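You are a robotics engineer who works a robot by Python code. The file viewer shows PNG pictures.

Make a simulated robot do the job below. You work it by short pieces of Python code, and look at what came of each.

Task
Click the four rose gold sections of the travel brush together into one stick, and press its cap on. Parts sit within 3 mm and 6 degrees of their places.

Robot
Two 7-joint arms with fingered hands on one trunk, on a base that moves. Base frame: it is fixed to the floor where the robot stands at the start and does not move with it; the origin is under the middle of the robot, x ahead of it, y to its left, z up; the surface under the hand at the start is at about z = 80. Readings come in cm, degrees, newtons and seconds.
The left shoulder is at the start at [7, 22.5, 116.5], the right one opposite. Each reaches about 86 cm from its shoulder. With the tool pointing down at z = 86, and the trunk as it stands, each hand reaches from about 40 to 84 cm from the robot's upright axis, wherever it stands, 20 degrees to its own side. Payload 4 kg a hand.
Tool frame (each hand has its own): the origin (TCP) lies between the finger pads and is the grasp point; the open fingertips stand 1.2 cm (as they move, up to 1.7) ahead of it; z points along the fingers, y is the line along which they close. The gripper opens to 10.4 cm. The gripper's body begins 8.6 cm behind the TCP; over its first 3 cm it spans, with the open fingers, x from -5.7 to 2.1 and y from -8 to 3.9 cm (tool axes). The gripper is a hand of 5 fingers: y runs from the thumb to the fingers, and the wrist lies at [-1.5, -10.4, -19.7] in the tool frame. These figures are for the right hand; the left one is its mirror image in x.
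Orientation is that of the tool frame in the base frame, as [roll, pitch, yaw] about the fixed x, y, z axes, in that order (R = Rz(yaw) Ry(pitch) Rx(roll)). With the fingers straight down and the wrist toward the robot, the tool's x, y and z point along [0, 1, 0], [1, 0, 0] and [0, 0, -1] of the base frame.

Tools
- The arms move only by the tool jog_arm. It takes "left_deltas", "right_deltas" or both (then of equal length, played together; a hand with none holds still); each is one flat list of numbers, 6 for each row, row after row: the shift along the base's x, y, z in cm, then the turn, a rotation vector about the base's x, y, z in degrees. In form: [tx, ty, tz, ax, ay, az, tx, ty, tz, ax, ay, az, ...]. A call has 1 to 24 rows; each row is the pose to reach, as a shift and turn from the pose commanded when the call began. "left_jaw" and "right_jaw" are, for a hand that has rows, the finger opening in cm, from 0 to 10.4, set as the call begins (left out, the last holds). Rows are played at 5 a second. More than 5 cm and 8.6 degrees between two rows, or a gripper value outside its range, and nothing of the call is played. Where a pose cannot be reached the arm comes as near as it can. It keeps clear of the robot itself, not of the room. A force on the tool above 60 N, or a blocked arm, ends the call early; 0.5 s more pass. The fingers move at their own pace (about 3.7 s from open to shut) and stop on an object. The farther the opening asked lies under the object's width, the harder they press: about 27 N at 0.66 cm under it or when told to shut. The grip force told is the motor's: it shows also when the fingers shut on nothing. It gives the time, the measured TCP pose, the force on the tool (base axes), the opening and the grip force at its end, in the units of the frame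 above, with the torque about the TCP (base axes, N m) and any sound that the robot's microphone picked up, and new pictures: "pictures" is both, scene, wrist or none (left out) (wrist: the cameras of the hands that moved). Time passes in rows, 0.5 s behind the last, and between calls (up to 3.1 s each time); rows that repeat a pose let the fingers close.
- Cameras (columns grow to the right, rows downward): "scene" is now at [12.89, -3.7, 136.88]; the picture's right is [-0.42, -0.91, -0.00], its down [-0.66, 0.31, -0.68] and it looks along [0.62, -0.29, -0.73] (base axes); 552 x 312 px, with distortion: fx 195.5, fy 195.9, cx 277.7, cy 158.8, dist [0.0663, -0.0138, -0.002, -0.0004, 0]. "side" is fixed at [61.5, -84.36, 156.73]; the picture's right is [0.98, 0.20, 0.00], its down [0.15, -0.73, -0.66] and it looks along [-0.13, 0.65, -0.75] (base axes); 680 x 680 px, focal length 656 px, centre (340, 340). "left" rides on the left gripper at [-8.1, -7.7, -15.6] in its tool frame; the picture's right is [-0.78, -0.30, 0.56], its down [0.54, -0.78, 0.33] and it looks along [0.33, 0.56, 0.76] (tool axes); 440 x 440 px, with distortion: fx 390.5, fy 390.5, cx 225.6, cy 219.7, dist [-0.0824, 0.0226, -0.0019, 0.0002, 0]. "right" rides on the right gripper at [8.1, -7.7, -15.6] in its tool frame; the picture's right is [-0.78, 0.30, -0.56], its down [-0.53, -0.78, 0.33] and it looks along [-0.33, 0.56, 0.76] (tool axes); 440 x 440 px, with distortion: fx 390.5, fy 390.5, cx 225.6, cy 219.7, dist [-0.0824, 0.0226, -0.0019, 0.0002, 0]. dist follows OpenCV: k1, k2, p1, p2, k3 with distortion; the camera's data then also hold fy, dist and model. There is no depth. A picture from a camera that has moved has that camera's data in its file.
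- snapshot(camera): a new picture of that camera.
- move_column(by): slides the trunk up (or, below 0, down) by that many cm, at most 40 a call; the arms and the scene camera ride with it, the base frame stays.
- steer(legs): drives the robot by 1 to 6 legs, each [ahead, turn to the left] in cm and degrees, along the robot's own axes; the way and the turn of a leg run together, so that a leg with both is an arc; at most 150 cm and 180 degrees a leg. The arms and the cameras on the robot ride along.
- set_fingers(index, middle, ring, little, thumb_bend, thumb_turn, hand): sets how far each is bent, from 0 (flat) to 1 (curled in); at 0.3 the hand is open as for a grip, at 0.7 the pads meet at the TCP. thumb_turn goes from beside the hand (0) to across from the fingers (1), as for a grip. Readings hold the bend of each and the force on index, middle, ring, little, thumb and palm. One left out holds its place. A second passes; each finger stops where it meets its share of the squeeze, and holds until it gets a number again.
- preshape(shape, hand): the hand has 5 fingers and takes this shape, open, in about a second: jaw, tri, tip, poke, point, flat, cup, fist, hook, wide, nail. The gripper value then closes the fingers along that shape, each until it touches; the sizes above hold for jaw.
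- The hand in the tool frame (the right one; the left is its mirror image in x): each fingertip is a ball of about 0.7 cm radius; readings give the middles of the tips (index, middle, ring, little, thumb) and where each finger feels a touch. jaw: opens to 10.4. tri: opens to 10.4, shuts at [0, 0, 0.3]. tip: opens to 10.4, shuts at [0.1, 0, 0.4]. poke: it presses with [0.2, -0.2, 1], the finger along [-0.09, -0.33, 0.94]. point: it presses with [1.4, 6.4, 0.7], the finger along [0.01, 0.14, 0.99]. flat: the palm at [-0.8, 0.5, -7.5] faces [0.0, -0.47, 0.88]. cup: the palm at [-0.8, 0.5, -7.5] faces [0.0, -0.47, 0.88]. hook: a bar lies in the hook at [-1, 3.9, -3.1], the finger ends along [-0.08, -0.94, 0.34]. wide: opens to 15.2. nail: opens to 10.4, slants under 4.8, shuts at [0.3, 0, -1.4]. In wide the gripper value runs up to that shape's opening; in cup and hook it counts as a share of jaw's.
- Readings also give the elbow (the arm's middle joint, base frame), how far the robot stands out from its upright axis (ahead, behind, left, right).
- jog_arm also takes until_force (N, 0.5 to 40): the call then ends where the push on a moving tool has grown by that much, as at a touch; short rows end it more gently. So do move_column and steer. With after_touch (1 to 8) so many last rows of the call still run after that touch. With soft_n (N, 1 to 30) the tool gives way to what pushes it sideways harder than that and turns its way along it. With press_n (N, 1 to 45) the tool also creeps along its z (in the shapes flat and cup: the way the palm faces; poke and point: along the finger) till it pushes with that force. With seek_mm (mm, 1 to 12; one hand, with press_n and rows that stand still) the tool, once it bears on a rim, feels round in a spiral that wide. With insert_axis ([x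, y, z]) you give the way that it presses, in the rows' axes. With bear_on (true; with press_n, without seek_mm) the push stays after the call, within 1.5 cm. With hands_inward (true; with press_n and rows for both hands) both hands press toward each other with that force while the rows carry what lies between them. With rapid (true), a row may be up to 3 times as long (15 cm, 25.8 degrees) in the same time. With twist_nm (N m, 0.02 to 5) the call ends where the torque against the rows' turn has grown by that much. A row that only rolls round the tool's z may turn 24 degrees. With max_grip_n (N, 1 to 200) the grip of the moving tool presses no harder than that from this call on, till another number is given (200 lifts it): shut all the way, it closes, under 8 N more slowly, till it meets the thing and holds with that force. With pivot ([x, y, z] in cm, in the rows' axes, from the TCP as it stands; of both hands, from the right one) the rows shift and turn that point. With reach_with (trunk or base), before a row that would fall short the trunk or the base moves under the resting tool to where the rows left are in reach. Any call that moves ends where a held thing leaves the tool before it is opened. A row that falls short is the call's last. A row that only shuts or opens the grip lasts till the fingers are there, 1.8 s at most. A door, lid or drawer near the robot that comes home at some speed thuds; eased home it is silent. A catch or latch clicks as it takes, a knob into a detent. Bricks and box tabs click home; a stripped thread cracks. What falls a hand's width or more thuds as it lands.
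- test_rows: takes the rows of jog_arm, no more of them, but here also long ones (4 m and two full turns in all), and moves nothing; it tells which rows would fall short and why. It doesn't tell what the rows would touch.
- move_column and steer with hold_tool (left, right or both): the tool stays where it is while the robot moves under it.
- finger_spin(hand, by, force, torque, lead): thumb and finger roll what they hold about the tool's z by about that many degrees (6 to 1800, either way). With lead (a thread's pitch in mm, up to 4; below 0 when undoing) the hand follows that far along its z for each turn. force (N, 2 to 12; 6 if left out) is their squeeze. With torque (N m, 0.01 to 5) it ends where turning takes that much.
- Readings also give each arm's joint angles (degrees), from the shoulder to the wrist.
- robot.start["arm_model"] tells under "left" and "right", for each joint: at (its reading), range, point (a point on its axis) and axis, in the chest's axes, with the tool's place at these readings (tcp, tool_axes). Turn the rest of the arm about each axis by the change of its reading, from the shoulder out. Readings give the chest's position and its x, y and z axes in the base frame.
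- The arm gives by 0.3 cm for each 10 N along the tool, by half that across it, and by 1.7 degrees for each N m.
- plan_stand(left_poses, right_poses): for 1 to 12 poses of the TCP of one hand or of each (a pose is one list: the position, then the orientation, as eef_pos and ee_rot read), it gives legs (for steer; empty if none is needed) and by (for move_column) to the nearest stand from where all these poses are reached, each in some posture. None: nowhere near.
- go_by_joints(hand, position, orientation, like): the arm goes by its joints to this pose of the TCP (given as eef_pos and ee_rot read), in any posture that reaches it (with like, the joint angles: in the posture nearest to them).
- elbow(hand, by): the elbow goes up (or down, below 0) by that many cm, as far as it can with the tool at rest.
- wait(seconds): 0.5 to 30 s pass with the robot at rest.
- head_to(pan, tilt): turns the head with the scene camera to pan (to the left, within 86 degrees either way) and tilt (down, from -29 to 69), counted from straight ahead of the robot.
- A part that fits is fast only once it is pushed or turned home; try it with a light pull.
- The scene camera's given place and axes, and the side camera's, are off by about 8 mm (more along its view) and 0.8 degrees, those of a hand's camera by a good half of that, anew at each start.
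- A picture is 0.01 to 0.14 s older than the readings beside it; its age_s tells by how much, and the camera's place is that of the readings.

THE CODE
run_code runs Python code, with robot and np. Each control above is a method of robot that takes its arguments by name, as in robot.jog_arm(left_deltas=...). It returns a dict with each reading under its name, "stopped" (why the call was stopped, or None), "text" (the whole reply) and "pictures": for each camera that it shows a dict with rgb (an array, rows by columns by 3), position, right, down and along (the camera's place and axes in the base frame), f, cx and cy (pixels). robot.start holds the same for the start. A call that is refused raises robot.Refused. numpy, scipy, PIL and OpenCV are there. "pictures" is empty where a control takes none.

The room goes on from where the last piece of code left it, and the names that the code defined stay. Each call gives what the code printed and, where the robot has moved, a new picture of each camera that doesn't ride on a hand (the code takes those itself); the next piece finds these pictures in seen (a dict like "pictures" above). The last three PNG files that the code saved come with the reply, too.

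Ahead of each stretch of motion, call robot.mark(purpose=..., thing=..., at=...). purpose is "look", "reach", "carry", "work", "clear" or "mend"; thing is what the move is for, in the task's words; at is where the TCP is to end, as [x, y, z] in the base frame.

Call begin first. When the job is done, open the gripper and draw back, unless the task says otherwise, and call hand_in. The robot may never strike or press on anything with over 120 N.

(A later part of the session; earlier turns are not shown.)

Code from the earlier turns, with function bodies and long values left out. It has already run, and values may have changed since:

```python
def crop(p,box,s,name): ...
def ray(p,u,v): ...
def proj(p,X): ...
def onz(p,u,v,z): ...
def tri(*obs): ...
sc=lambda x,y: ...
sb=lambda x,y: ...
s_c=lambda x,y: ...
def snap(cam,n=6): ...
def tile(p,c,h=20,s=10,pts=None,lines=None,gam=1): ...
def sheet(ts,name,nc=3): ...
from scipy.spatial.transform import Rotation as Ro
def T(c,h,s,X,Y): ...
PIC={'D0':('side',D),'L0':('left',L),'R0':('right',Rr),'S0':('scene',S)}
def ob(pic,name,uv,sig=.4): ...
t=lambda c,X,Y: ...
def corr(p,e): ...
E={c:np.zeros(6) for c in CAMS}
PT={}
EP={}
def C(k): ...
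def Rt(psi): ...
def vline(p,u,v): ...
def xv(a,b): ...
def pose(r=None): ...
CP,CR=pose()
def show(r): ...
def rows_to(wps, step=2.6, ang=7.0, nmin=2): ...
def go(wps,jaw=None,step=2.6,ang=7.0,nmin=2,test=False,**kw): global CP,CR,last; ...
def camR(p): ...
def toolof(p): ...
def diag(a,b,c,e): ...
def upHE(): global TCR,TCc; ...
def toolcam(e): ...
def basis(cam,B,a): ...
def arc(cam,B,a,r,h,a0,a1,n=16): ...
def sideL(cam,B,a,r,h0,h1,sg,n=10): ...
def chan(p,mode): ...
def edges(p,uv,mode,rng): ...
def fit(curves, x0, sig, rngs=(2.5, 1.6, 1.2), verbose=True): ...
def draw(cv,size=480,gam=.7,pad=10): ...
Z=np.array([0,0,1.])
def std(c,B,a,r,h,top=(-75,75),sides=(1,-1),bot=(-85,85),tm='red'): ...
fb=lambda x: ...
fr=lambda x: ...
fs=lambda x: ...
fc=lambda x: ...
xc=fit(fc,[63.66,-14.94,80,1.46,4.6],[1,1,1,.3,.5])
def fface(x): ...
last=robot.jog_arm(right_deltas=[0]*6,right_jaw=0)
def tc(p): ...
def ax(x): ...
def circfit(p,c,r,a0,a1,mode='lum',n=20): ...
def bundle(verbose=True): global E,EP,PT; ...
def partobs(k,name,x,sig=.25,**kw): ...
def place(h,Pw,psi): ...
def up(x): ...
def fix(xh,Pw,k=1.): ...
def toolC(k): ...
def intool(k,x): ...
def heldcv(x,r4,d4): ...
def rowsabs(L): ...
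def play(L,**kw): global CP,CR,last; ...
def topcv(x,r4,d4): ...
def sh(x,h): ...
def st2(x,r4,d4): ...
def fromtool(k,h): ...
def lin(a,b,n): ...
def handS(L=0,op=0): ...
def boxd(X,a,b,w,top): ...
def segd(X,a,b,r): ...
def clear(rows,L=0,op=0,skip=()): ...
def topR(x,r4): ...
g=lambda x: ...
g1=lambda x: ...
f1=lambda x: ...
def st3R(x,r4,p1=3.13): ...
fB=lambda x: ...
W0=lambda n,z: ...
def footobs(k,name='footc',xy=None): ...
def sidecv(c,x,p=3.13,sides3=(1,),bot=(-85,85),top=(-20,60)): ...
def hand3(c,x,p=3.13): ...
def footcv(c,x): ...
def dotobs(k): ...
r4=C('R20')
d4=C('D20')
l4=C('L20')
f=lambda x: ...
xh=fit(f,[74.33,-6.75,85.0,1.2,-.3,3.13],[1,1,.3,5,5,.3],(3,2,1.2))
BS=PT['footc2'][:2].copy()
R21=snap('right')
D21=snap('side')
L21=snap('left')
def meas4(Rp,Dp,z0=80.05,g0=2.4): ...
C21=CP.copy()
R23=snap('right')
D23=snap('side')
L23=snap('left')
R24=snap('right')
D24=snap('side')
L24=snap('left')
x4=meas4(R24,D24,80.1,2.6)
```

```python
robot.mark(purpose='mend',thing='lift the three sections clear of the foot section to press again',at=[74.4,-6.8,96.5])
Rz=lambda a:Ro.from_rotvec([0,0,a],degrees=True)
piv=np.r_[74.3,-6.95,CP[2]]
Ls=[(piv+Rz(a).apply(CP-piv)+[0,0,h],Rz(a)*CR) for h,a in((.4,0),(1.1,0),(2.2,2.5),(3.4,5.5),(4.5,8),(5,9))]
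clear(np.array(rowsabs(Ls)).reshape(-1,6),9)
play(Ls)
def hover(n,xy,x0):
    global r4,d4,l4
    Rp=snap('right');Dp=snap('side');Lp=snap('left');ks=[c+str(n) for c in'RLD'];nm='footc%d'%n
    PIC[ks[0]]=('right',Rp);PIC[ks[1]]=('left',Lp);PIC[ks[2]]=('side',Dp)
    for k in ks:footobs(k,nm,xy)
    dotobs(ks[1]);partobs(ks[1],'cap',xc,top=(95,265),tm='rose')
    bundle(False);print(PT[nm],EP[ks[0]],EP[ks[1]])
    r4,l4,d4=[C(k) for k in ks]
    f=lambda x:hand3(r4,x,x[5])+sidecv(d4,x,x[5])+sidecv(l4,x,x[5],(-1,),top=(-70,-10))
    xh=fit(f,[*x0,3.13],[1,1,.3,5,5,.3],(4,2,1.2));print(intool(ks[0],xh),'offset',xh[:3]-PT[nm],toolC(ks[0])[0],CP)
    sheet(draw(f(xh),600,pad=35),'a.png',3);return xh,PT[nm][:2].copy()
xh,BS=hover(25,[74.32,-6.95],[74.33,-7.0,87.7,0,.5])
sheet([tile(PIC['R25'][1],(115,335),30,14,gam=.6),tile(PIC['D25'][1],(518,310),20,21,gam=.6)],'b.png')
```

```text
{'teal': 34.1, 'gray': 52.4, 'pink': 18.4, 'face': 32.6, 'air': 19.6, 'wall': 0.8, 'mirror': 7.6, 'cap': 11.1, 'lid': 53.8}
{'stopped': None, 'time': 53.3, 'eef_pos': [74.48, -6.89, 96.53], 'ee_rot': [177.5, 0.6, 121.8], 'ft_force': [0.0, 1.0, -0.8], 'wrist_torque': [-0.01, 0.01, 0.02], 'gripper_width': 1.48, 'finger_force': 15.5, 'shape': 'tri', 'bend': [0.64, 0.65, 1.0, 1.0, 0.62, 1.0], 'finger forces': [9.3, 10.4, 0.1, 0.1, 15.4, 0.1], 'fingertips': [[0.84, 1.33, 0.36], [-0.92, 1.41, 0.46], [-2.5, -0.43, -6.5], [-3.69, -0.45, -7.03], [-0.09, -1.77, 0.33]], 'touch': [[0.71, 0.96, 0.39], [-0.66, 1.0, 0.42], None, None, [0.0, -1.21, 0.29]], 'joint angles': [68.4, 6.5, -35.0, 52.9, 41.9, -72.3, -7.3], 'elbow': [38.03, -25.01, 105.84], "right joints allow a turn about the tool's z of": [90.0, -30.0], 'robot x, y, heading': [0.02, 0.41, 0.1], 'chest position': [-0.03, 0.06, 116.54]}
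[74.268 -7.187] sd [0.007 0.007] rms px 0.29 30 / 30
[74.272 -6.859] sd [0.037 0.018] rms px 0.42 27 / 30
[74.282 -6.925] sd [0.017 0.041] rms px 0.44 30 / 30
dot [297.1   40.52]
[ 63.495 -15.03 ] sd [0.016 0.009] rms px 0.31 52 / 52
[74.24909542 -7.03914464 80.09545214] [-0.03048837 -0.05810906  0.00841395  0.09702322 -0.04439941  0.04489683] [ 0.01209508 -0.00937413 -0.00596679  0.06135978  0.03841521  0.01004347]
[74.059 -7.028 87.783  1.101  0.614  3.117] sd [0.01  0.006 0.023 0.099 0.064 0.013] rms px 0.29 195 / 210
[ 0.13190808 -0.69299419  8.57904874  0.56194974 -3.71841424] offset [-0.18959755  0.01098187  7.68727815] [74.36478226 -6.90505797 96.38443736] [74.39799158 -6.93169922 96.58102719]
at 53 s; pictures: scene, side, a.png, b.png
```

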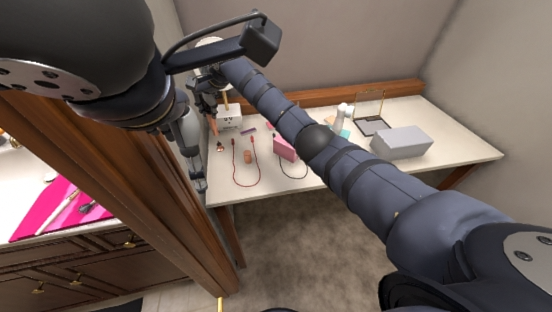

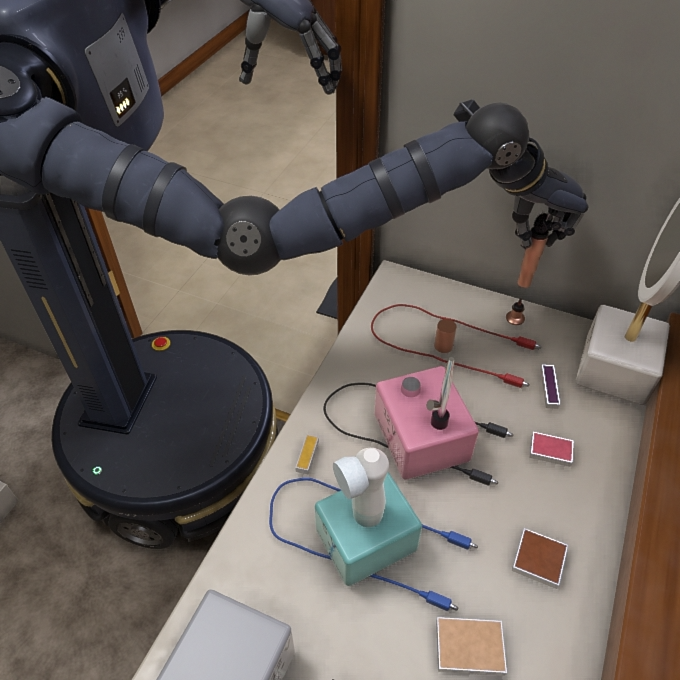

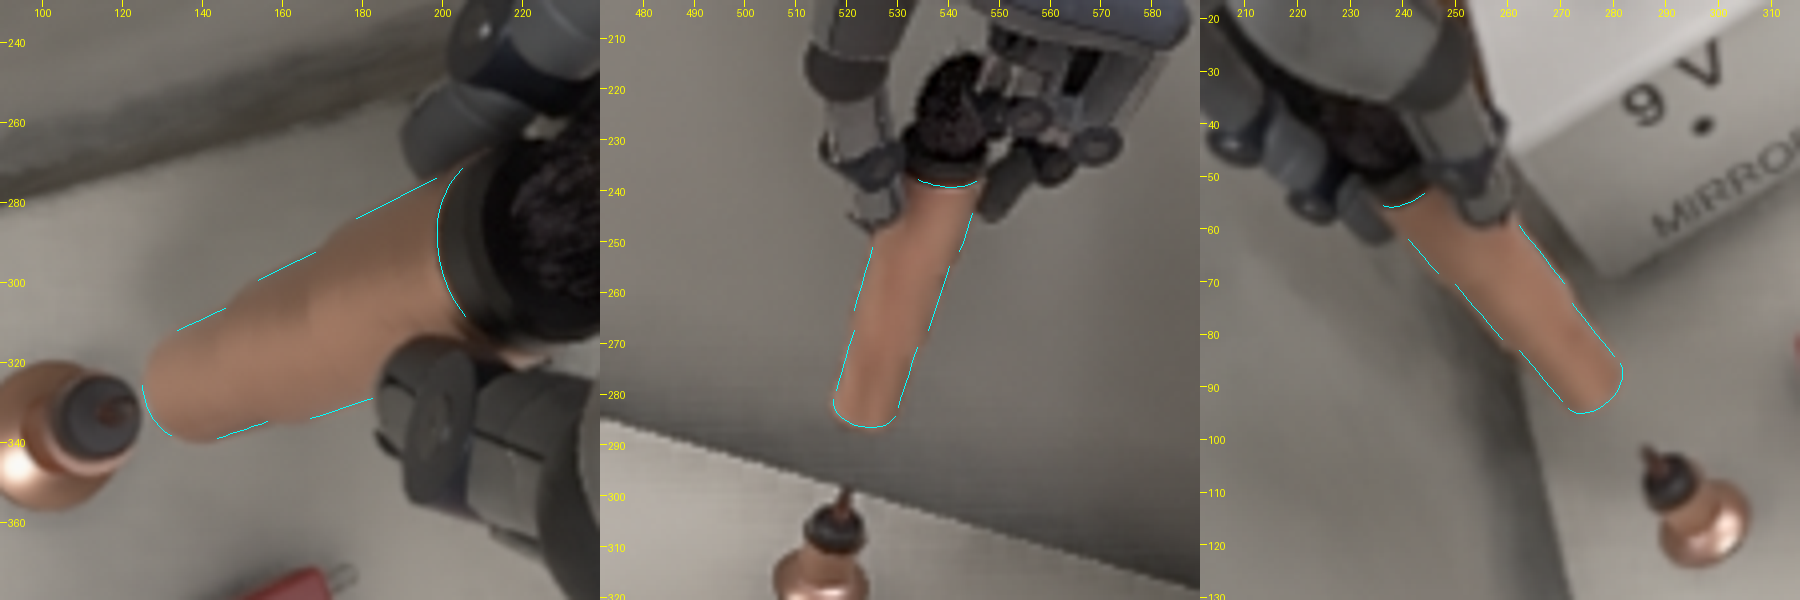

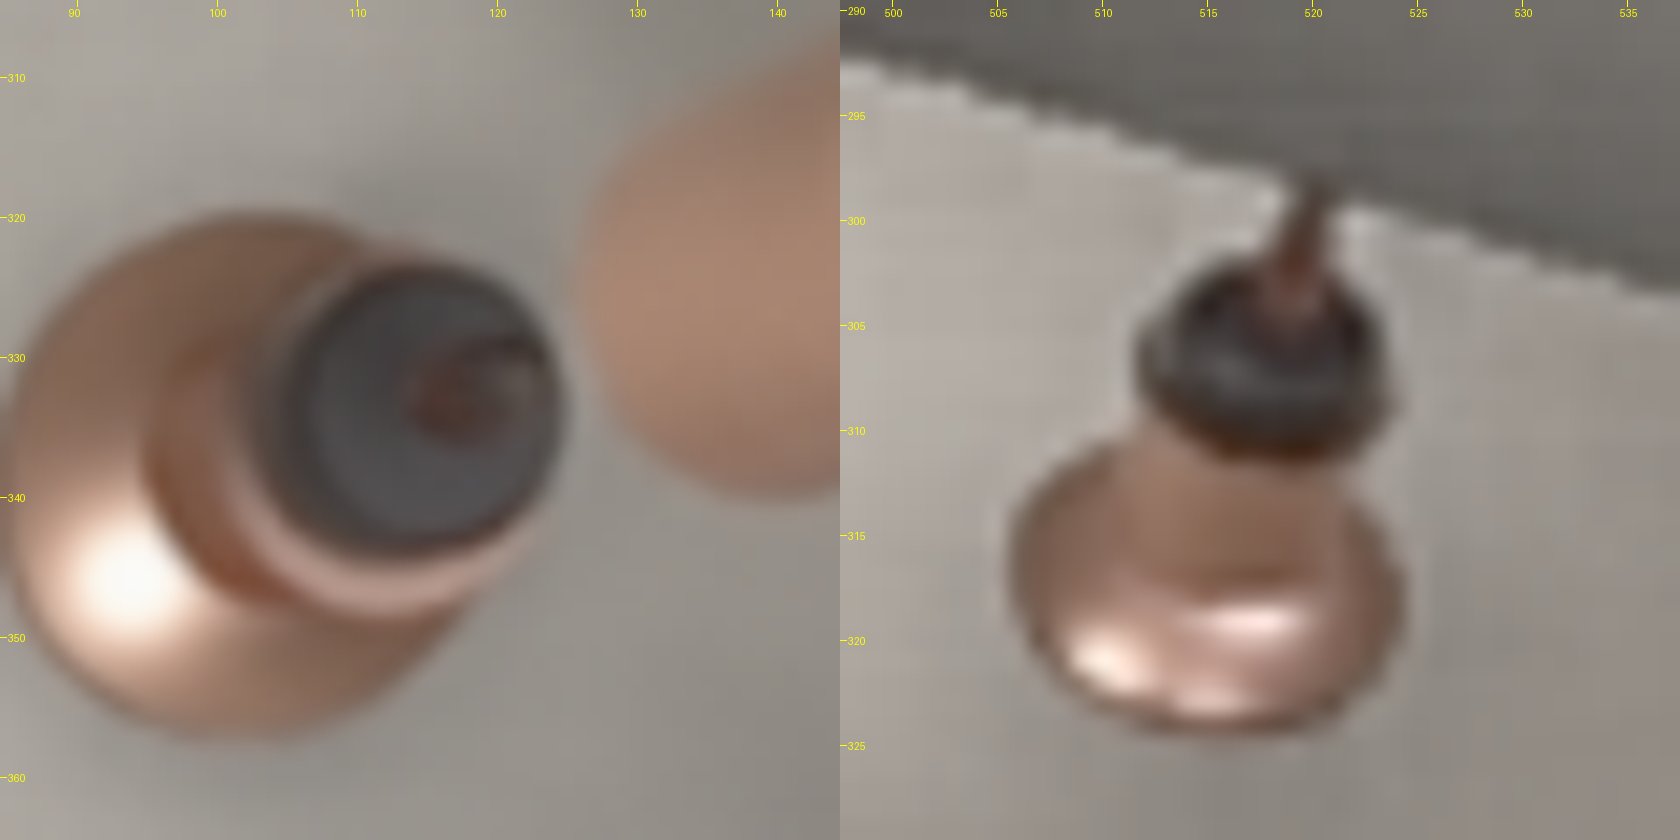

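```python
robot.mark(purpose='work',thing='click the three sections onto the foot section',at=[74.4,-7.0,91.0])
play([fix(xh,[*BS,z],1.) for z in (87.1,86.0,85.0,84.2,83.7,83.45)])
R26=snap('right');D26=snap('side')
r4=corr(R26,E['right']+EP['R25']);d4=corr(D26,E['side'])
xf_=fit(lambda x:footcv(d4,np.r_[x,0,0])+footcv(r4,np.r_[x,0,0]),[*BS,80.05],[1,1,.3])
f=lambda x:hand3(r4,x)+sidecv(d4,x,bot=None)
xh=fit(f,[*BS,83.45,0,0],[1,1,.3,5,5],(3,2,1.2));print('offset',xh[:3]-xf_)
assert np.linalg.norm(xh[:2]-xf_[:2])<.25
play([fix(xh,[*xf_[:2],z],.5) for z in (83.25,83.0,82.75,82.55)],until_force=4)
C26=CP.copy()
if last['stopped'] is None:
    play([(CP+[0,0,-.14*(i+1)],CR) for i in range(9)],until_force=15)
R27=snap('right');D27=snap('side');L27=snap('left')
sheet([tile(R27,(165,305),60,5,gam=.7),tile(D27,(523,295),37,8,gam=.7),tile(L27,(280,95),37,8,gam=.7)],'c.png',3)
```

```text
{'stopped': None, 'time': 55.0, 'eef_pos': [74.52, -7.11, 92.34], 'ee_rot': [176.0, 0.6, 122.2], 'ft_force': [-1.1, -0.1, -0.7], 'wrist_torque': [-0.02, -0.07, 0.03], 'gripper_width': 1.48, 'finger_force': 16.0, 'shape': 'tri', 'bend': [0.64, 0.65, 1.0, 1.0, 0.62, 1.0], 'finger forces': [9.3, 10.4, 0.1, 0.0, 15.5, 0.0], 'fingertips': [[0.84, 1.33, 0.36], [-0.92, 1.41, 0.46], [-2.5, -0.43, -6.5], [-3.69, -0.45, -7.03], [-0.09, -1.77, 0.33]], 'touch': [[0.74, 1.02, 0.35], [-0.73, 1.01, 0.39], None, None, [-0.05, -1.27, 0.35]], 'joint angles': [63.6, 7.2, -34.9, 53.8, 41.4, -67.1, -8.8], 'elbow': [37.17, -25.59, 103.19], "right joints allow a turn about the tool's z of": [90.0, -30.0], 'robot x, y, heading': [0.02, 0.4, 0.1], 'chest position': [-0.02, 0.04, 116.54]}
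[74.361 -6.942 80.084] sd [0.012 0.007 0.029] rms px 0.41 46 / 48
[74.267 -6.978 83.506  0.529 -0.64 ] sd [0.008 0.006 0.014 0.069 0.061] rms px 0.33 120 / 125
offset [-0.09348929 -0.03635417  3.42163983]
{'stopped': "stopped in row 4 (right hand): the force on the tool changed by as much as was asked; the commanded pose now lies on the row's line, as far along as the tool got", 'time': 56.6, 'eef_pos': [74.6, -6.84, 91.76], 'ee_rot': [176.0, 1.1, 122.2], 'ft_force': [0.6, 0.4, 1.0], 'wrist_torque': [-0.02, -0.01, 0.03], 'gripper_width': 1.54, 'finger_force': 16.2, 'shape': 'tri', 'bend': [0.64, 0.65, 1.0, 1.0, 0.62, 1.0], 'finger forces': [8.2, 9.1, 0.0, 0.1, 15.2, 0.0], 'fingertips': [[0.98, 1.32, 0.32], [-0.94, 1.28, 0.5], [-2.5, -0.43, -6.5], [-3.69, -0.45, -7.03], [-0.05, -1.8, 0.36]], 'touch': [[0.65, 0.92, 0.39], [-0.82, 0.97, 0.42], None, None, [-0.03, -1.3, 0.33]], 'joint angles': [63.5, 6.7, -35.3, 53.0, 40.9, -66.3, -9.0], 'elbow': [37.34, -25.38, 103.07], "right joints allow a turn about the tool's z of": [90.0, -30.0], 'robot x, y, heading': [0.02, 0.4, 0.1], 'chest position': [-0.05, 0.06, 116.54], 'stopped in row 4 (right hand)': "the force on the tool changed by as much as was asked; the commanded pose now lies on the row's line, as far along as the tool got"}
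at 57 s; pictures: scene, side, c.png
```

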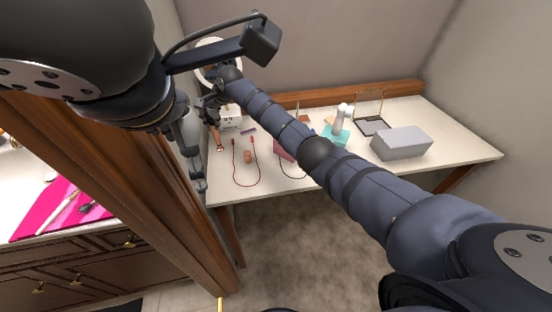

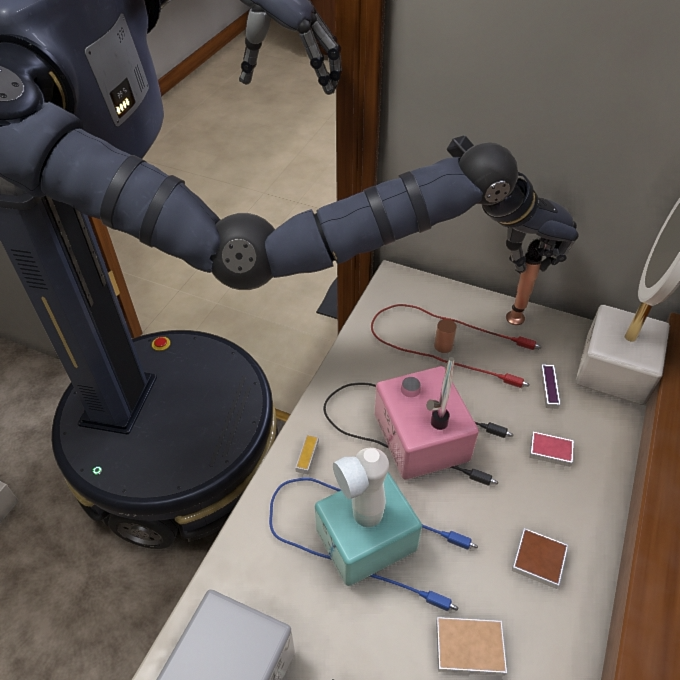

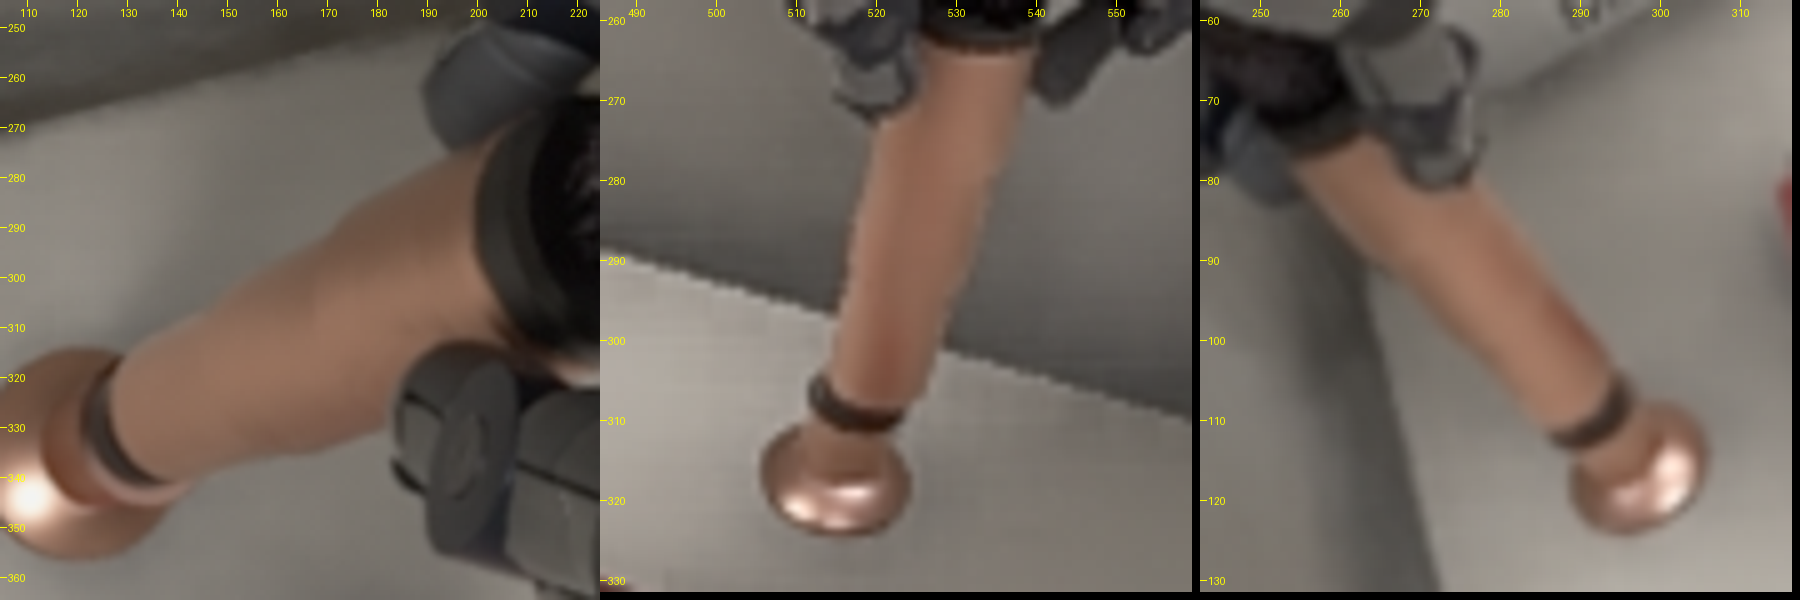

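```python
def rel(Rp,Dp,Lp,x0,b0):
    # joint fit of foot, stick and the small pose errors of both hand cameras
    d4=corr(Dp,E['side'])
    def f(x):
        r4=corr(Rp,E['right']+x[8:14]);l4=corr(Lp,E['left']+x[14:20]);b=np.r_[x[5:8],0,0]
        return footcv(d4,b)+footcv(r4,b)+footcv(l4,b)+hand3(r4,x)+sidecv(d4,x,bot=None)+sidecv(l4,x,3.13,(-1,),bot=None,top=(-70,-10))
    x=fit(f,[*x0,*b0,80.08]+[0]*12,[1,1,.3,5,5,1,1,.02]+([.07]*3+[.12]*3)*2,(4,2,1.2),False)
    print('stick',x[:5].round(2),'foot',x[5:8].round(2),'offset',(x[:3]-x[5:8]).round(2));return x,f
x,f=rel(R27,D27,L27,[74.5,-6.9,83.1,0,0],BS)
sheet(draw(f(x),600),'a.png',3);print(CP,CR.as_euler('xyz',degrees=True))
```

```text
stick [74.5  -6.99 83.02 -0.92  0.72] foot [74.26 -7.05 80.09] offset [0.24 0.07 2.94]
[74.6  -6.84 91.76] [176.    1.1 122.2]
at 57 s; pictures: a.png
```

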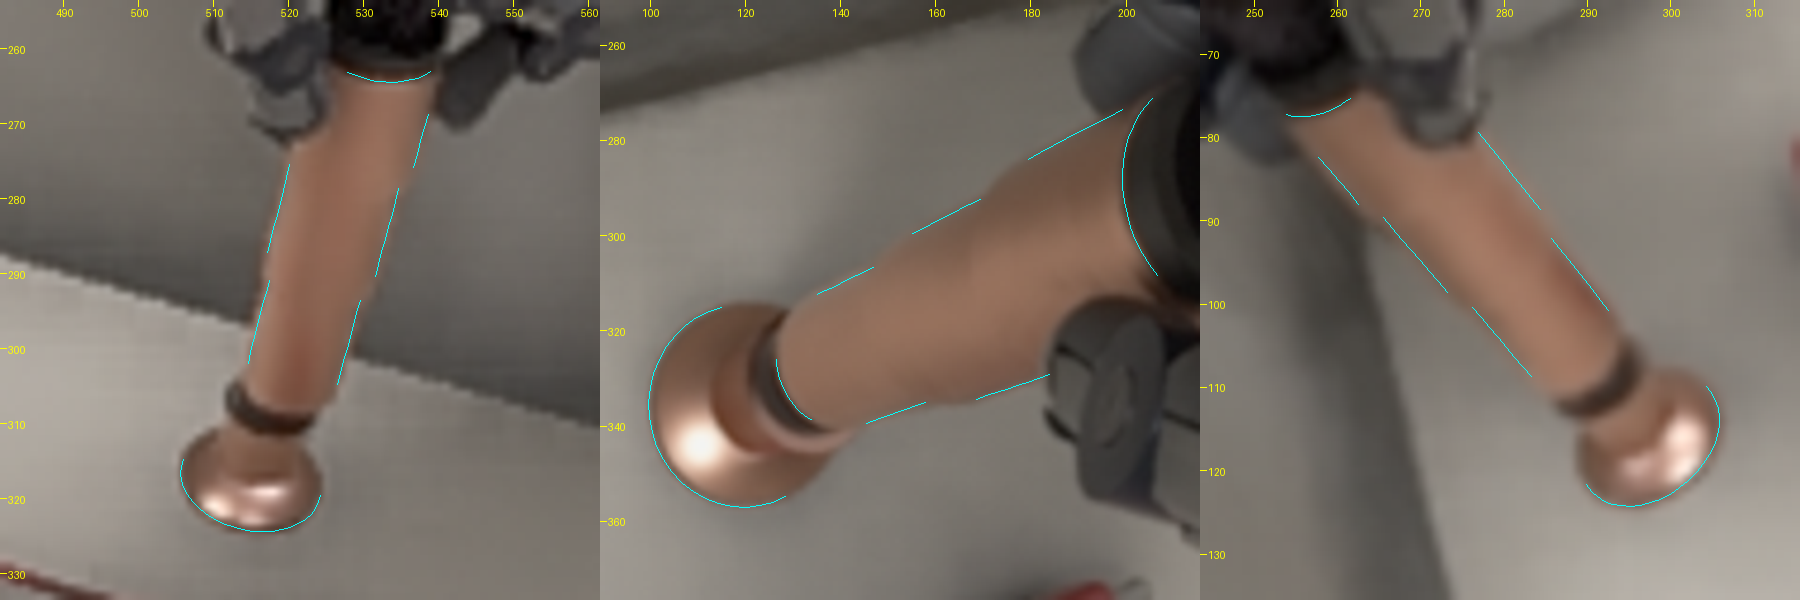

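```python
robot.mark(purpose='mend',thing='centre the three sections on the foot section',at=[74.5,-7.0,92.0])
xh=x[:5];BS=x[5:7].copy()
play([(CP+[0,0,.3],CR),fix(xh,[*BS,83.35],.3)])
R28=snap('right');D28=snap('side');L28=snap('left')
x,f=rel(R28,D28,L28,[*BS,83.3,-.5,.4],BS);sheet(draw(f(x),600),'a.png',3)
```

```text
{'stopped': None, 'time': 57.4, 'eef_pos': [74.33, -7.04, 92.02], 'ee_rot': [176.1, 0.9, 122.1], 'ft_force': [-0.5, -0.8, -0.1], 'wrist_torque': [-0.04, -0.02, 0.02], 'gripper_width': 1.54, 'finger_force': 16.1, 'shape': 'tri', 'bend': [0.64, 0.65, 1.0, 1.0, 0.62, 1.0], 'finger forces': [8.2, 8.8, 0.0, 0.0, 15.1, 0.0], 'fingertips': [[0.98, 1.32, 0.32], [-0.94, 1.28, 0.5], [-2.5, -0.43, -6.5], [-3.69, -0.45, -7.03], [-0.05, -1.8, 0.36]], 'touch': [[0.66, 0.96, 0.36], [-0.9, 1.0, 0.44], None, None, [-0.01, -1.32, 0.25]], 'joint angles': [63.4, 7.1, -35.1, 53.6, 41.0, -66.8, -8.9], 'elbow': [36.97, -25.42, 103.22], "right joints allow a turn about the tool's z of": [90.0, -30.0], 'robot x, y, heading': [0.02, 0.4, 0.1], 'chest position': [-0.03, 0.05, 116.54]}
stick [74.24 -7.06 83.17 -0.32 -0.18] foot [74.24 -7.05 80.08] offset [ 0.   -0.01  3.09]
at 57 s; pictures: scene, side, a.png
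```

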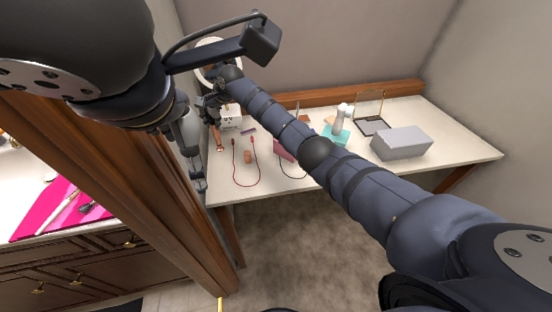

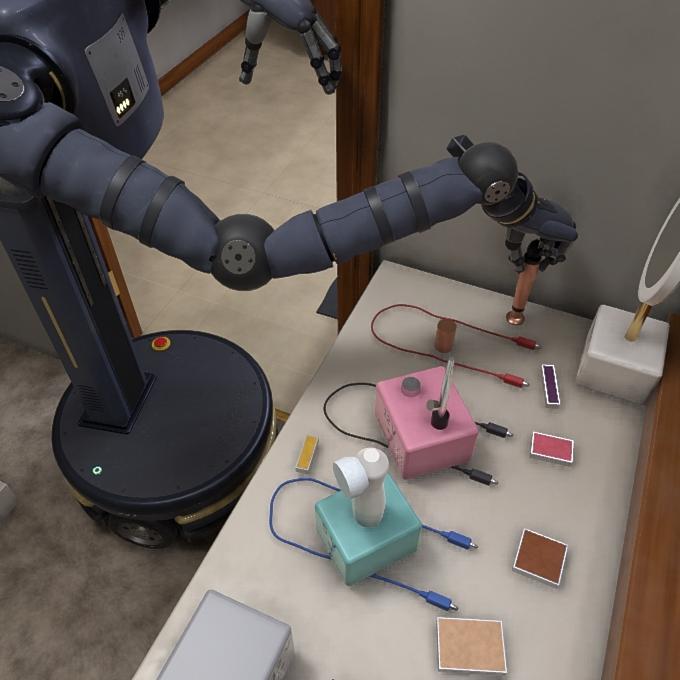

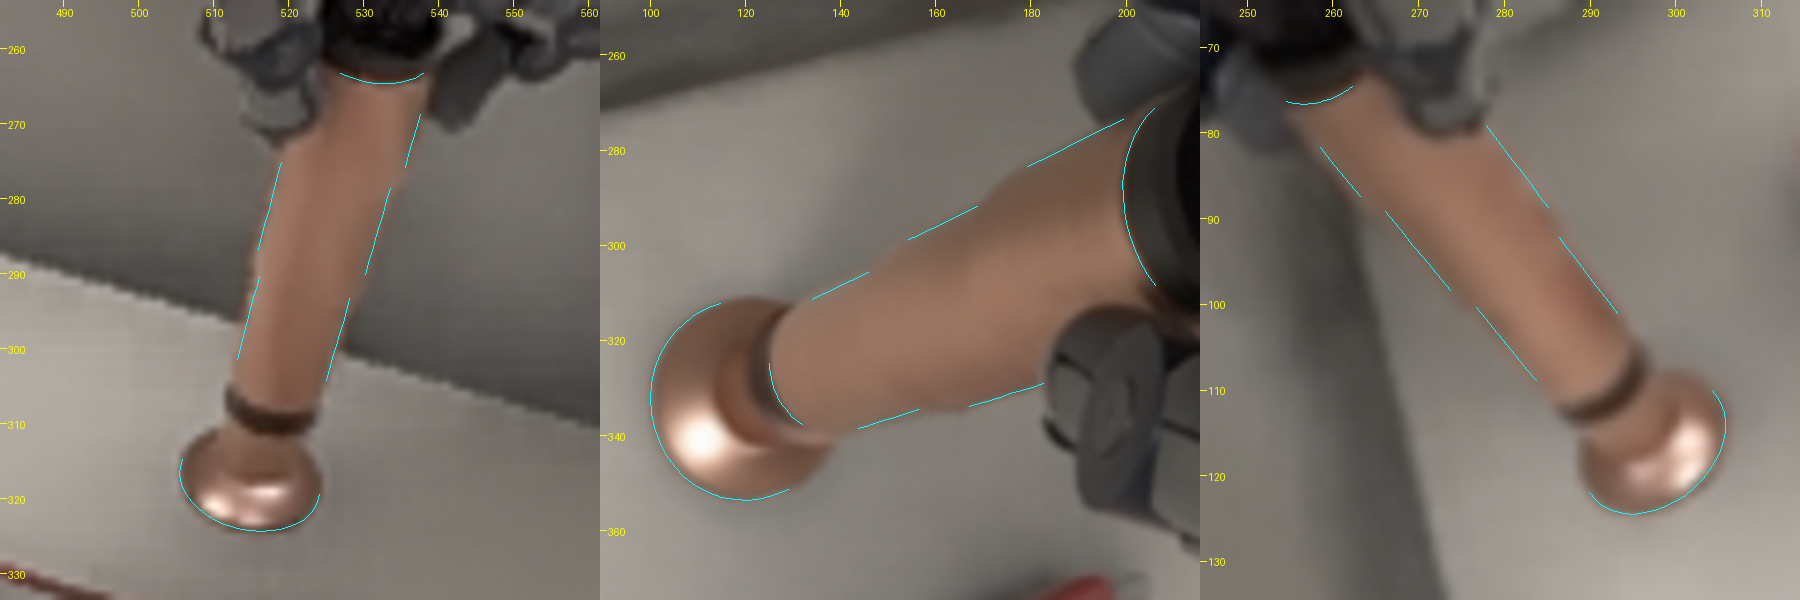

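```python
robot.mark(purpose='work',thing='click the three sections onto the foot section',at=[74.35,-7.0,91.1])
play([(CP+[0,0,-h],CR) for h in(.22,.44,.66)],until_force=4)
C28=CP.copy()
if last['stopped'] is None:
    play([(CP+[0,0,-.14*(i+1)],CR) for i in range(9)],until_force=15)
R29=snap('right');D29=snap('side');L29=snap('left')
sheet([tile(R29,(160,305),60,5,gam=.7),tile(D29,(523,295),37,8,gam=.7),tile(L29,(280,95),37,8,gam=.7)],'c.png',3)
x,f=rel(R29,D29,L29,[*BS,82.4,0,0],BS)
```

```text
{'stopped': None, 'time': 58.6, 'eef_pos': [74.32, -7.13, 91.3], 'ee_rot': [176.3, 0.6, 122.1], 'ft_force': [0.0, -0.3, -0.6], 'wrist_torque': [-0.01, -0.01, 0.01], 'gripper_width': 1.53, 'finger_force': 16.2, 'shape': 'tri', 'bend': [0.65, 0.65, 1.0, 1.0, 0.62, 1.0], 'finger forces': [7.8, 9.5, 0.0, 0.1, 15.4, 0.1], 'fingertips': [[0.98, 1.32, 0.32], [-0.94, 1.28, 0.5], [-2.5, -0.43, -6.5], [-3.69, -0.45, -7.03], [-0.08, -1.84, 0.25]], 'touch': [[0.76, 0.86, 0.45], [-0.77, 0.97, 0.42], None, None, [-0.1, -1.36, 0.33]], 'joint angles': [62.9, 7.1, -35.0, 53.4, 41.2, -66.5, -9.1], 'elbow': [36.94, -25.59, 102.92], "right joints allow a turn about the tool's z of": [90.0, -30.0], 'robot x, y, heading': [0.02, 0.4, 0.1], 'chest position': [-0.02, 0.06, 116.54]}
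{'stopped': None, 'time': 60.6, 'eef_pos': [74.35, -6.89, 90.92], 'ee_rot': [175.7, 0.7, 122.2], 'ft_force': [-0.1, -1.2, 10.2], 'wrist_torque': [-0.01, 0.03, -0.03], 'gripper_width': 1.53, 'finger_force': 16.3, 'shape': 'tri', 'bend': [0.65, 0.65, 1.0, 1.0, 0.62, 1.0], 'finger forces': [8.3, 10.7, 0.0, 0.0, 17.7, 0.0], 'fingertips': [[0.98, 1.32, 0.32], [-0.94, 1.28, 0.5], [-2.5, -0.43, -6.5], [-3.69, -0.45, -7.03], [-0.08, -1.84, 0.25]], 'touch': [[0.68, 0.85, 0.43], [-0.71, 1.02, 0.34], None, None, [-0.1, -1.27, 0.27]], 'joint angles': [62.4, 6.9, -35.1, 53.2, 40.9, -65.5, -9.3], 'elbow': [36.87, -25.33, 102.69], "right joints allow a turn about the tool's z of": [90.0, -30.0], 'robot x, y, heading': [0.02, 0.4, 0.1], 'chest position': [-0.25, -0.08, 116.5]}
stick [74.14 -6.99 82.3  -0.12  0.27] foot [74.16 -7.04 80.09] offset [-0.02  0.05  2.21]
at 61 s; pictures: scene, side, c.png
```

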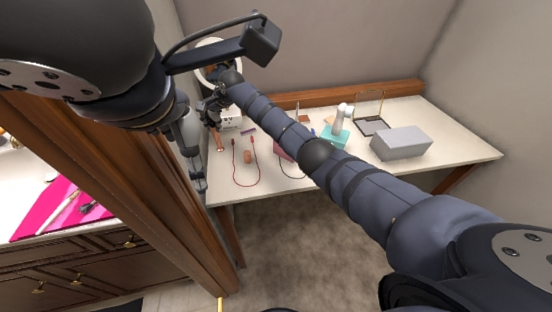

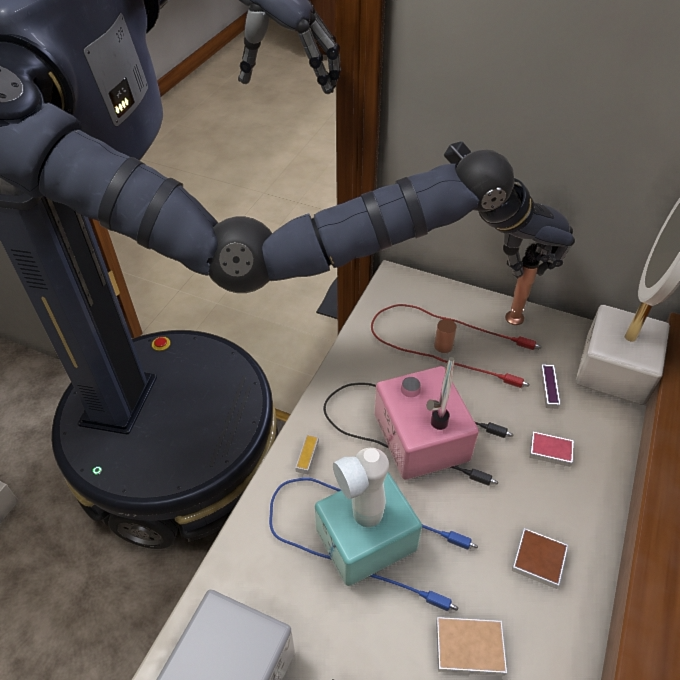

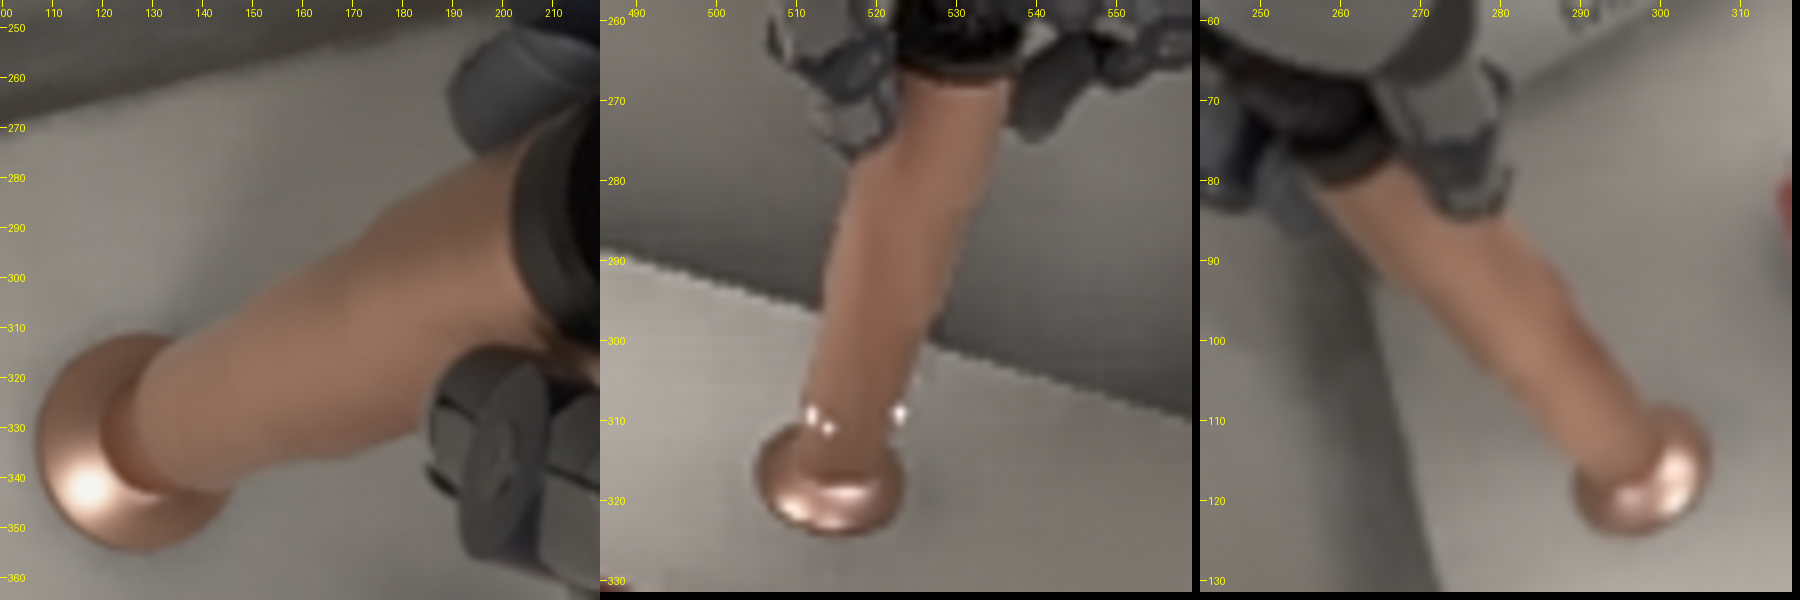

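```python
B=np.r_[PT['big'][:2],PT['big'][2]-1.57]
for k,uv in (('D0',(293,470)),('R1',(214,330)),('R2',(268.5,275)),('R0',(137.6,323.5))):
    o,dd=ray(C(k),*uv);hs=np.linspace(3,8,501);dist=np.array([np.linalg.norm(np.cross(B+Z*h-o,dd)) for h in hs]);i=dist.argmin()
    print(k,[round(hs[:i][abs(dist[:i]-r).argmin()]+r,2) for r in(.8,1.0,1.1)])
print(CP,C28)
sheet([tile(D29,(538,250),40,9,gam=.5),tile(R29,(250,270),90,4,gam=.5)],'a.png')
```

```text
D0 [np.float64(6.73), np.float64(6.53), np.float64(6.44)]
R1 [np.float64(6.73), np.float64(6.56), np.float64(6.48)]
R2 [np.float64(6.65), np.float64(6.56), np.float64(6.51)]
R0 [np.float64(6.71), np.float64(6.39), np.float64(6.23)]
[74.40272907 -6.93879282 90.16552252] [74.40272907 -6.93879282 91.42552252]
at 61 s; pictures: a.png
```

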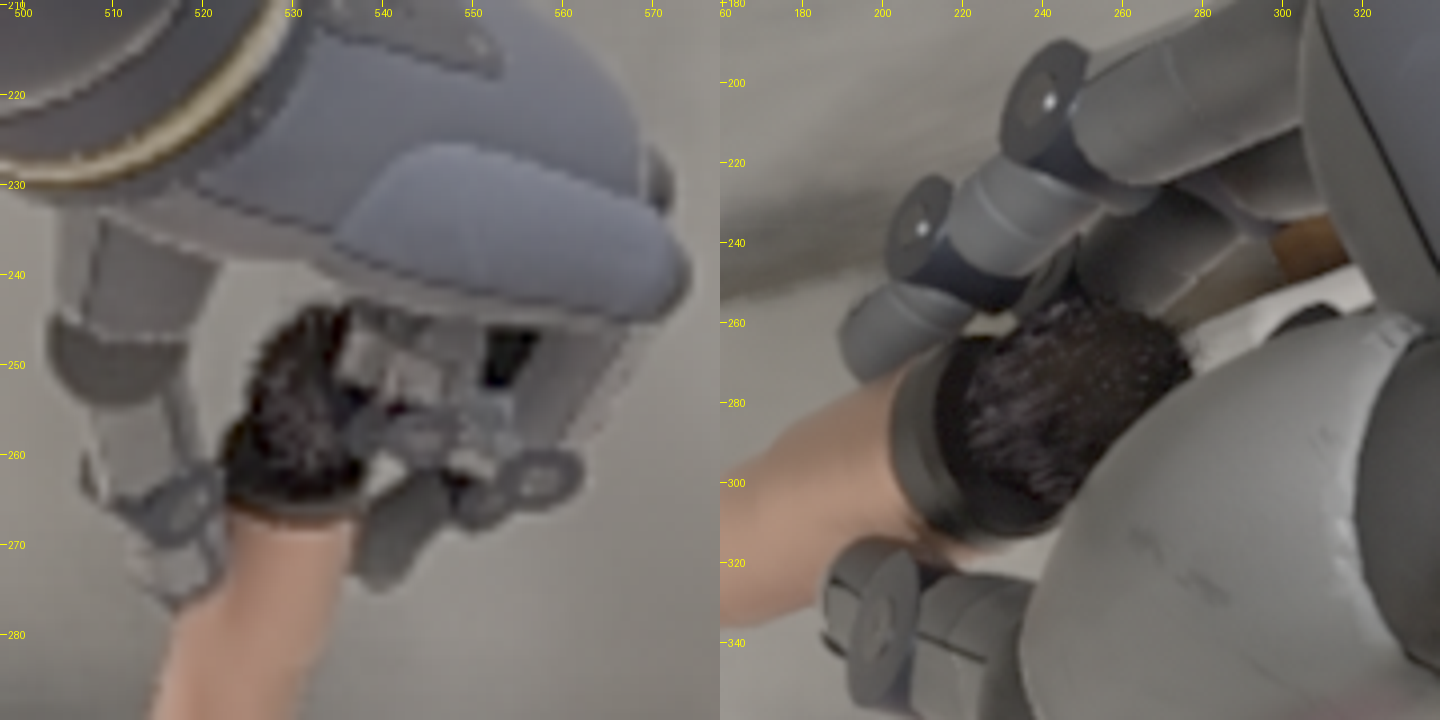

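```python
robot.mark(purpose='mend',thing='grip the stick one section lower to press the foot joint home',at=[74.3,-7.0,88.4])
play([(C28+[-.03,-.02,-.6],CR),(C28+[-.06,-.03,-.27],CR)])
play([(CP,CR)],right_jaw=3.7)
R30=snap('right');D30=snap('side');L30=snap('left')
sheet([tile(R30,(180,295),75,4,gam=.7),tile(D30,(523,285),50,6,gam=.7),tile(L30,(275,85),50,6,gam=.7)],'c.png',3)
x,f=rel(R30,D30,L30,[*BS,82.4,0,0],BS)
def toolE(p,e):
    c=corr(p,E['right']+e);t_=toolcam(E['right']);R=camR(c)*camR(t_).inv();return c['position']-R.apply(t_['position']),R
tp,tR=toolE(R30,x[8:14]);print(tp,tR.as_euler('xyz',degrees=True),CP,CR.as_euler('xyz',degrees=True),tR.inv().apply(sh(x,8.4)[:3]-tp))
```

```text
{'stopped': None, 'time': 61.3, 'eef_pos': [74.18, -7.03, 91.04], 'ee_rot': [176.5, 0.5, 122.2], 'ft_force': [0.4, 0.8, 0.1], 'wrist_torque': [-0.01, 0.02, -0.02], 'gripper_width': 1.52, 'finger_force': 15.6, 'shape': 'tri', 'bend': [0.65, 0.65, 1.0, 1.0, 0.62, 1.0], 'finger forces': [9.0, 11.3, 0.1, 0.0, 16.7, 0.0], 'fingertips': [[0.98, 1.32, 0.32], [-0.83, 1.49, 0.39], [-2.5, -0.43, -6.5], [-3.69, -0.45, -7.03], [-0.08, -1.84, 0.25]], 'touch': [[0.78, 0.94, 0.45], [-0.65, 1.04, 0.23], None, None, [-0.07, -1.3, 0.29]], 'joint angles': [62.8, 6.9, -35.0, 52.9, 41.1, -66.2, -9.3], 'elbow': [37.07, -25.4, 102.88], "right joints allow a turn about the tool's z of": [90.0, -30.0], 'robot x, y, heading': [0.02, 0.4, 0.1], 'chest position': [0.07, -0.15, 116.53]}
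{'stopped': None, 'time': 62.8, 'eef_pos': [74.32, -7.04, 91.09], 'ee_rot': [176.3, 0.6, 122.1], 'ft_force': [0.1, 0.1, 0.6], 'mean force': [0.22, 0.23, -0.12], 'wrist_torque': [0.0, 0.02, -0.01], 'gripper_width': 3.79, 'finger_force': 0.1, 'shape': 'tri', 'bend': [0.56, 0.56, 0.96, 0.97, 0.55, 1.0], 'finger forces': [0.0, 0.0, 0.0, 0.0, 0.1, 0.0], 'fingertips': [[0.92, 2.6, 0.42], [-0.89, 2.66, 0.36], [-2.48, -0.83, -5.68], [-3.52, -0.78, -6.3], [0.04, -2.68, 0.34]], 'joint angles': [62.9, 6.9, -35.0, 53.0, 41.1, -66.2, -9.3], 'elbow': [36.74, -25.27, 103.07], "right joints allow a turn about the tool's z of": [90.0, -30.0], 'robot x, y, heading': [0.02, 0.4, 0.1], 'chest position': [0.07, -0.15, 116.54]}
stick [74.15 -7.03 82.34  0.06 -0.26] foot [74.17 -7.02 80.09] offset [-0.03 -0.01  2.26]
[74.51890087 -7.04278974 90.79615949] [176.65269857   0.28899691 122.34391626] [74.34272907 -6.96879282 91.15552252] [176.11776774   0.77053613 122.20192231] [ 0.17305221 -0.32264717  0.03281155]
at 63 s; pictures: scene, side, c.png
```

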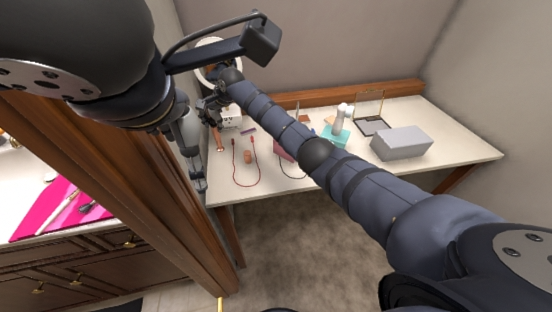

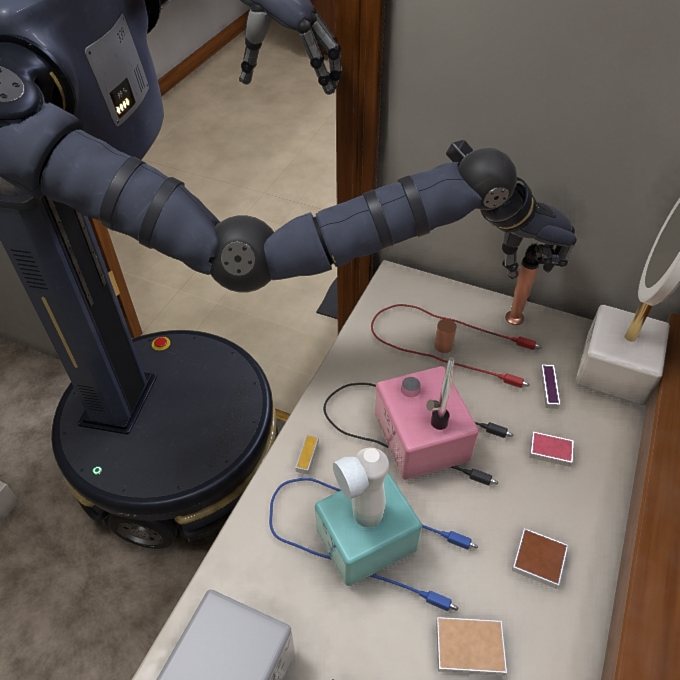

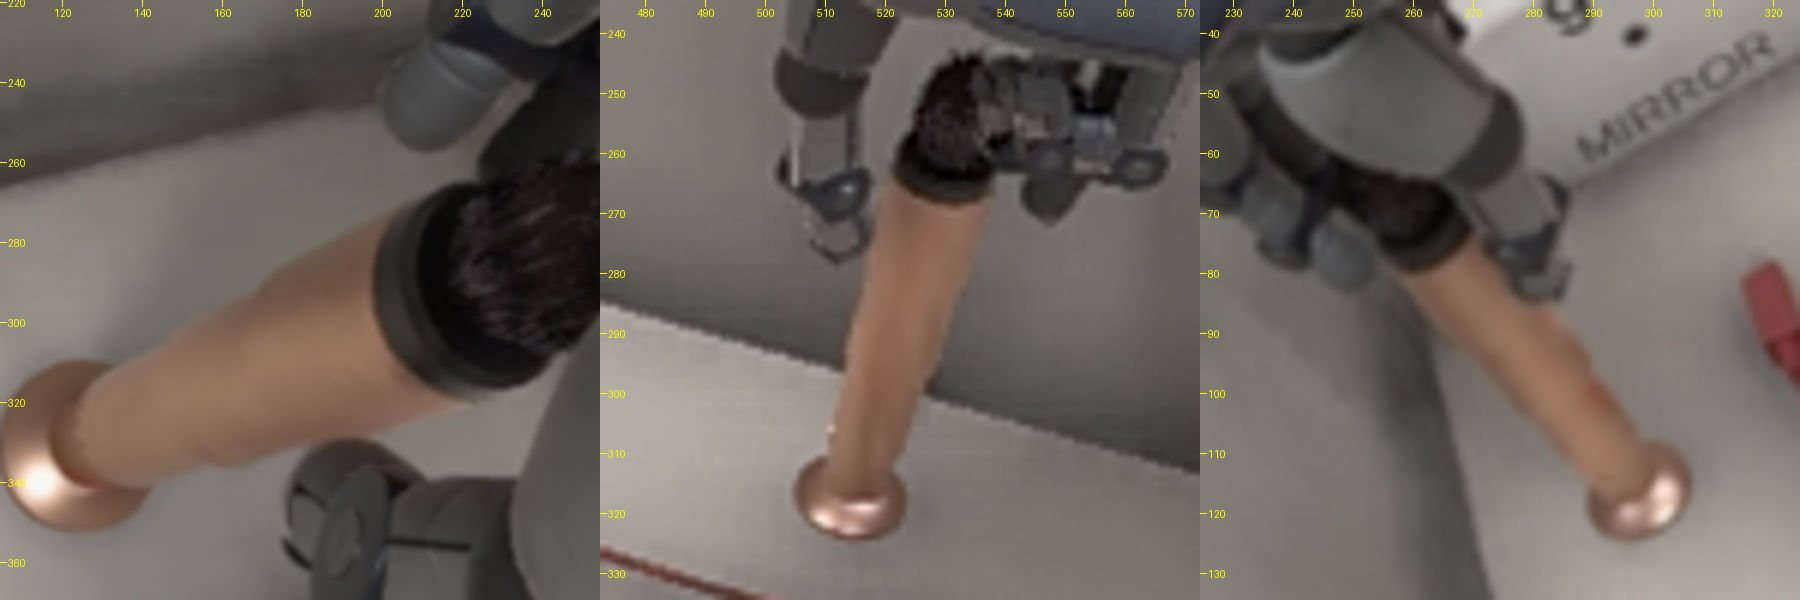

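```python
BS=x[5:7].copy()
pt_,Rt_=place(np.array([0,-.12,0,0,-2.]),sh(x,5.97)[:3],30)
tgt=(CP+(pt_-tp),Rt_*tR.inv()*CR);print(tgt[0],tgt[1].as_euler('xyz',degrees=True))
go([tgt],step=.7,until_force=2.5)
R31=snap('right');D31=snap('side');L31=snap('left')
sheet([tile(R31,(205,285),90,3.33,gam=.7),tile(D31,(523,285),50,6,gam=.7),tile(L31,(275,85),50,6,gam=.7)],'c.png',3)
```

```text
[74.08104863 -6.92319946 88.67726993] [177.46582949   0.48474545 119.86937566]
{'stopped': None, 'time': 64.5, 'eef_pos': [73.94, -6.99, 88.47], 'ee_rot': [177.6, 0.5, 119.9], 'ft_force': [-0.3, 0.0, -0.7], 'wrist_torque': [0.0, 0.0, -0.03], 'gripper_width': 3.8, 'finger_force': 0.1, 'shape': 'tri', 'bend': [0.56, 0.56, 0.95, 0.96, 0.55, 1.0], 'finger forces': [0.1, 0.0, 0.0, 0.0, 0.1, 0.0], 'fingertips': [[0.92, 2.6, 0.42], [-0.89, 2.66, 0.36], [-2.5, -0.86, -5.56], [-3.67, -0.79, -6.17], [0.04, -2.68, 0.34]], 'joint angles': [60.6, 6.6, -35.8, 53.2, 38.4, -64.9, -6.2], 'elbow': [36.4, -25.06, 101.98], "right joints allow a turn about the tool's z of": [80.0, -30.0], 'robot x, y, heading': [0.02, 0.4, 0.1], 'chest position': [0.07, -0.17, 116.54]}
at 65 s; pictures: scene, side, c.png
```

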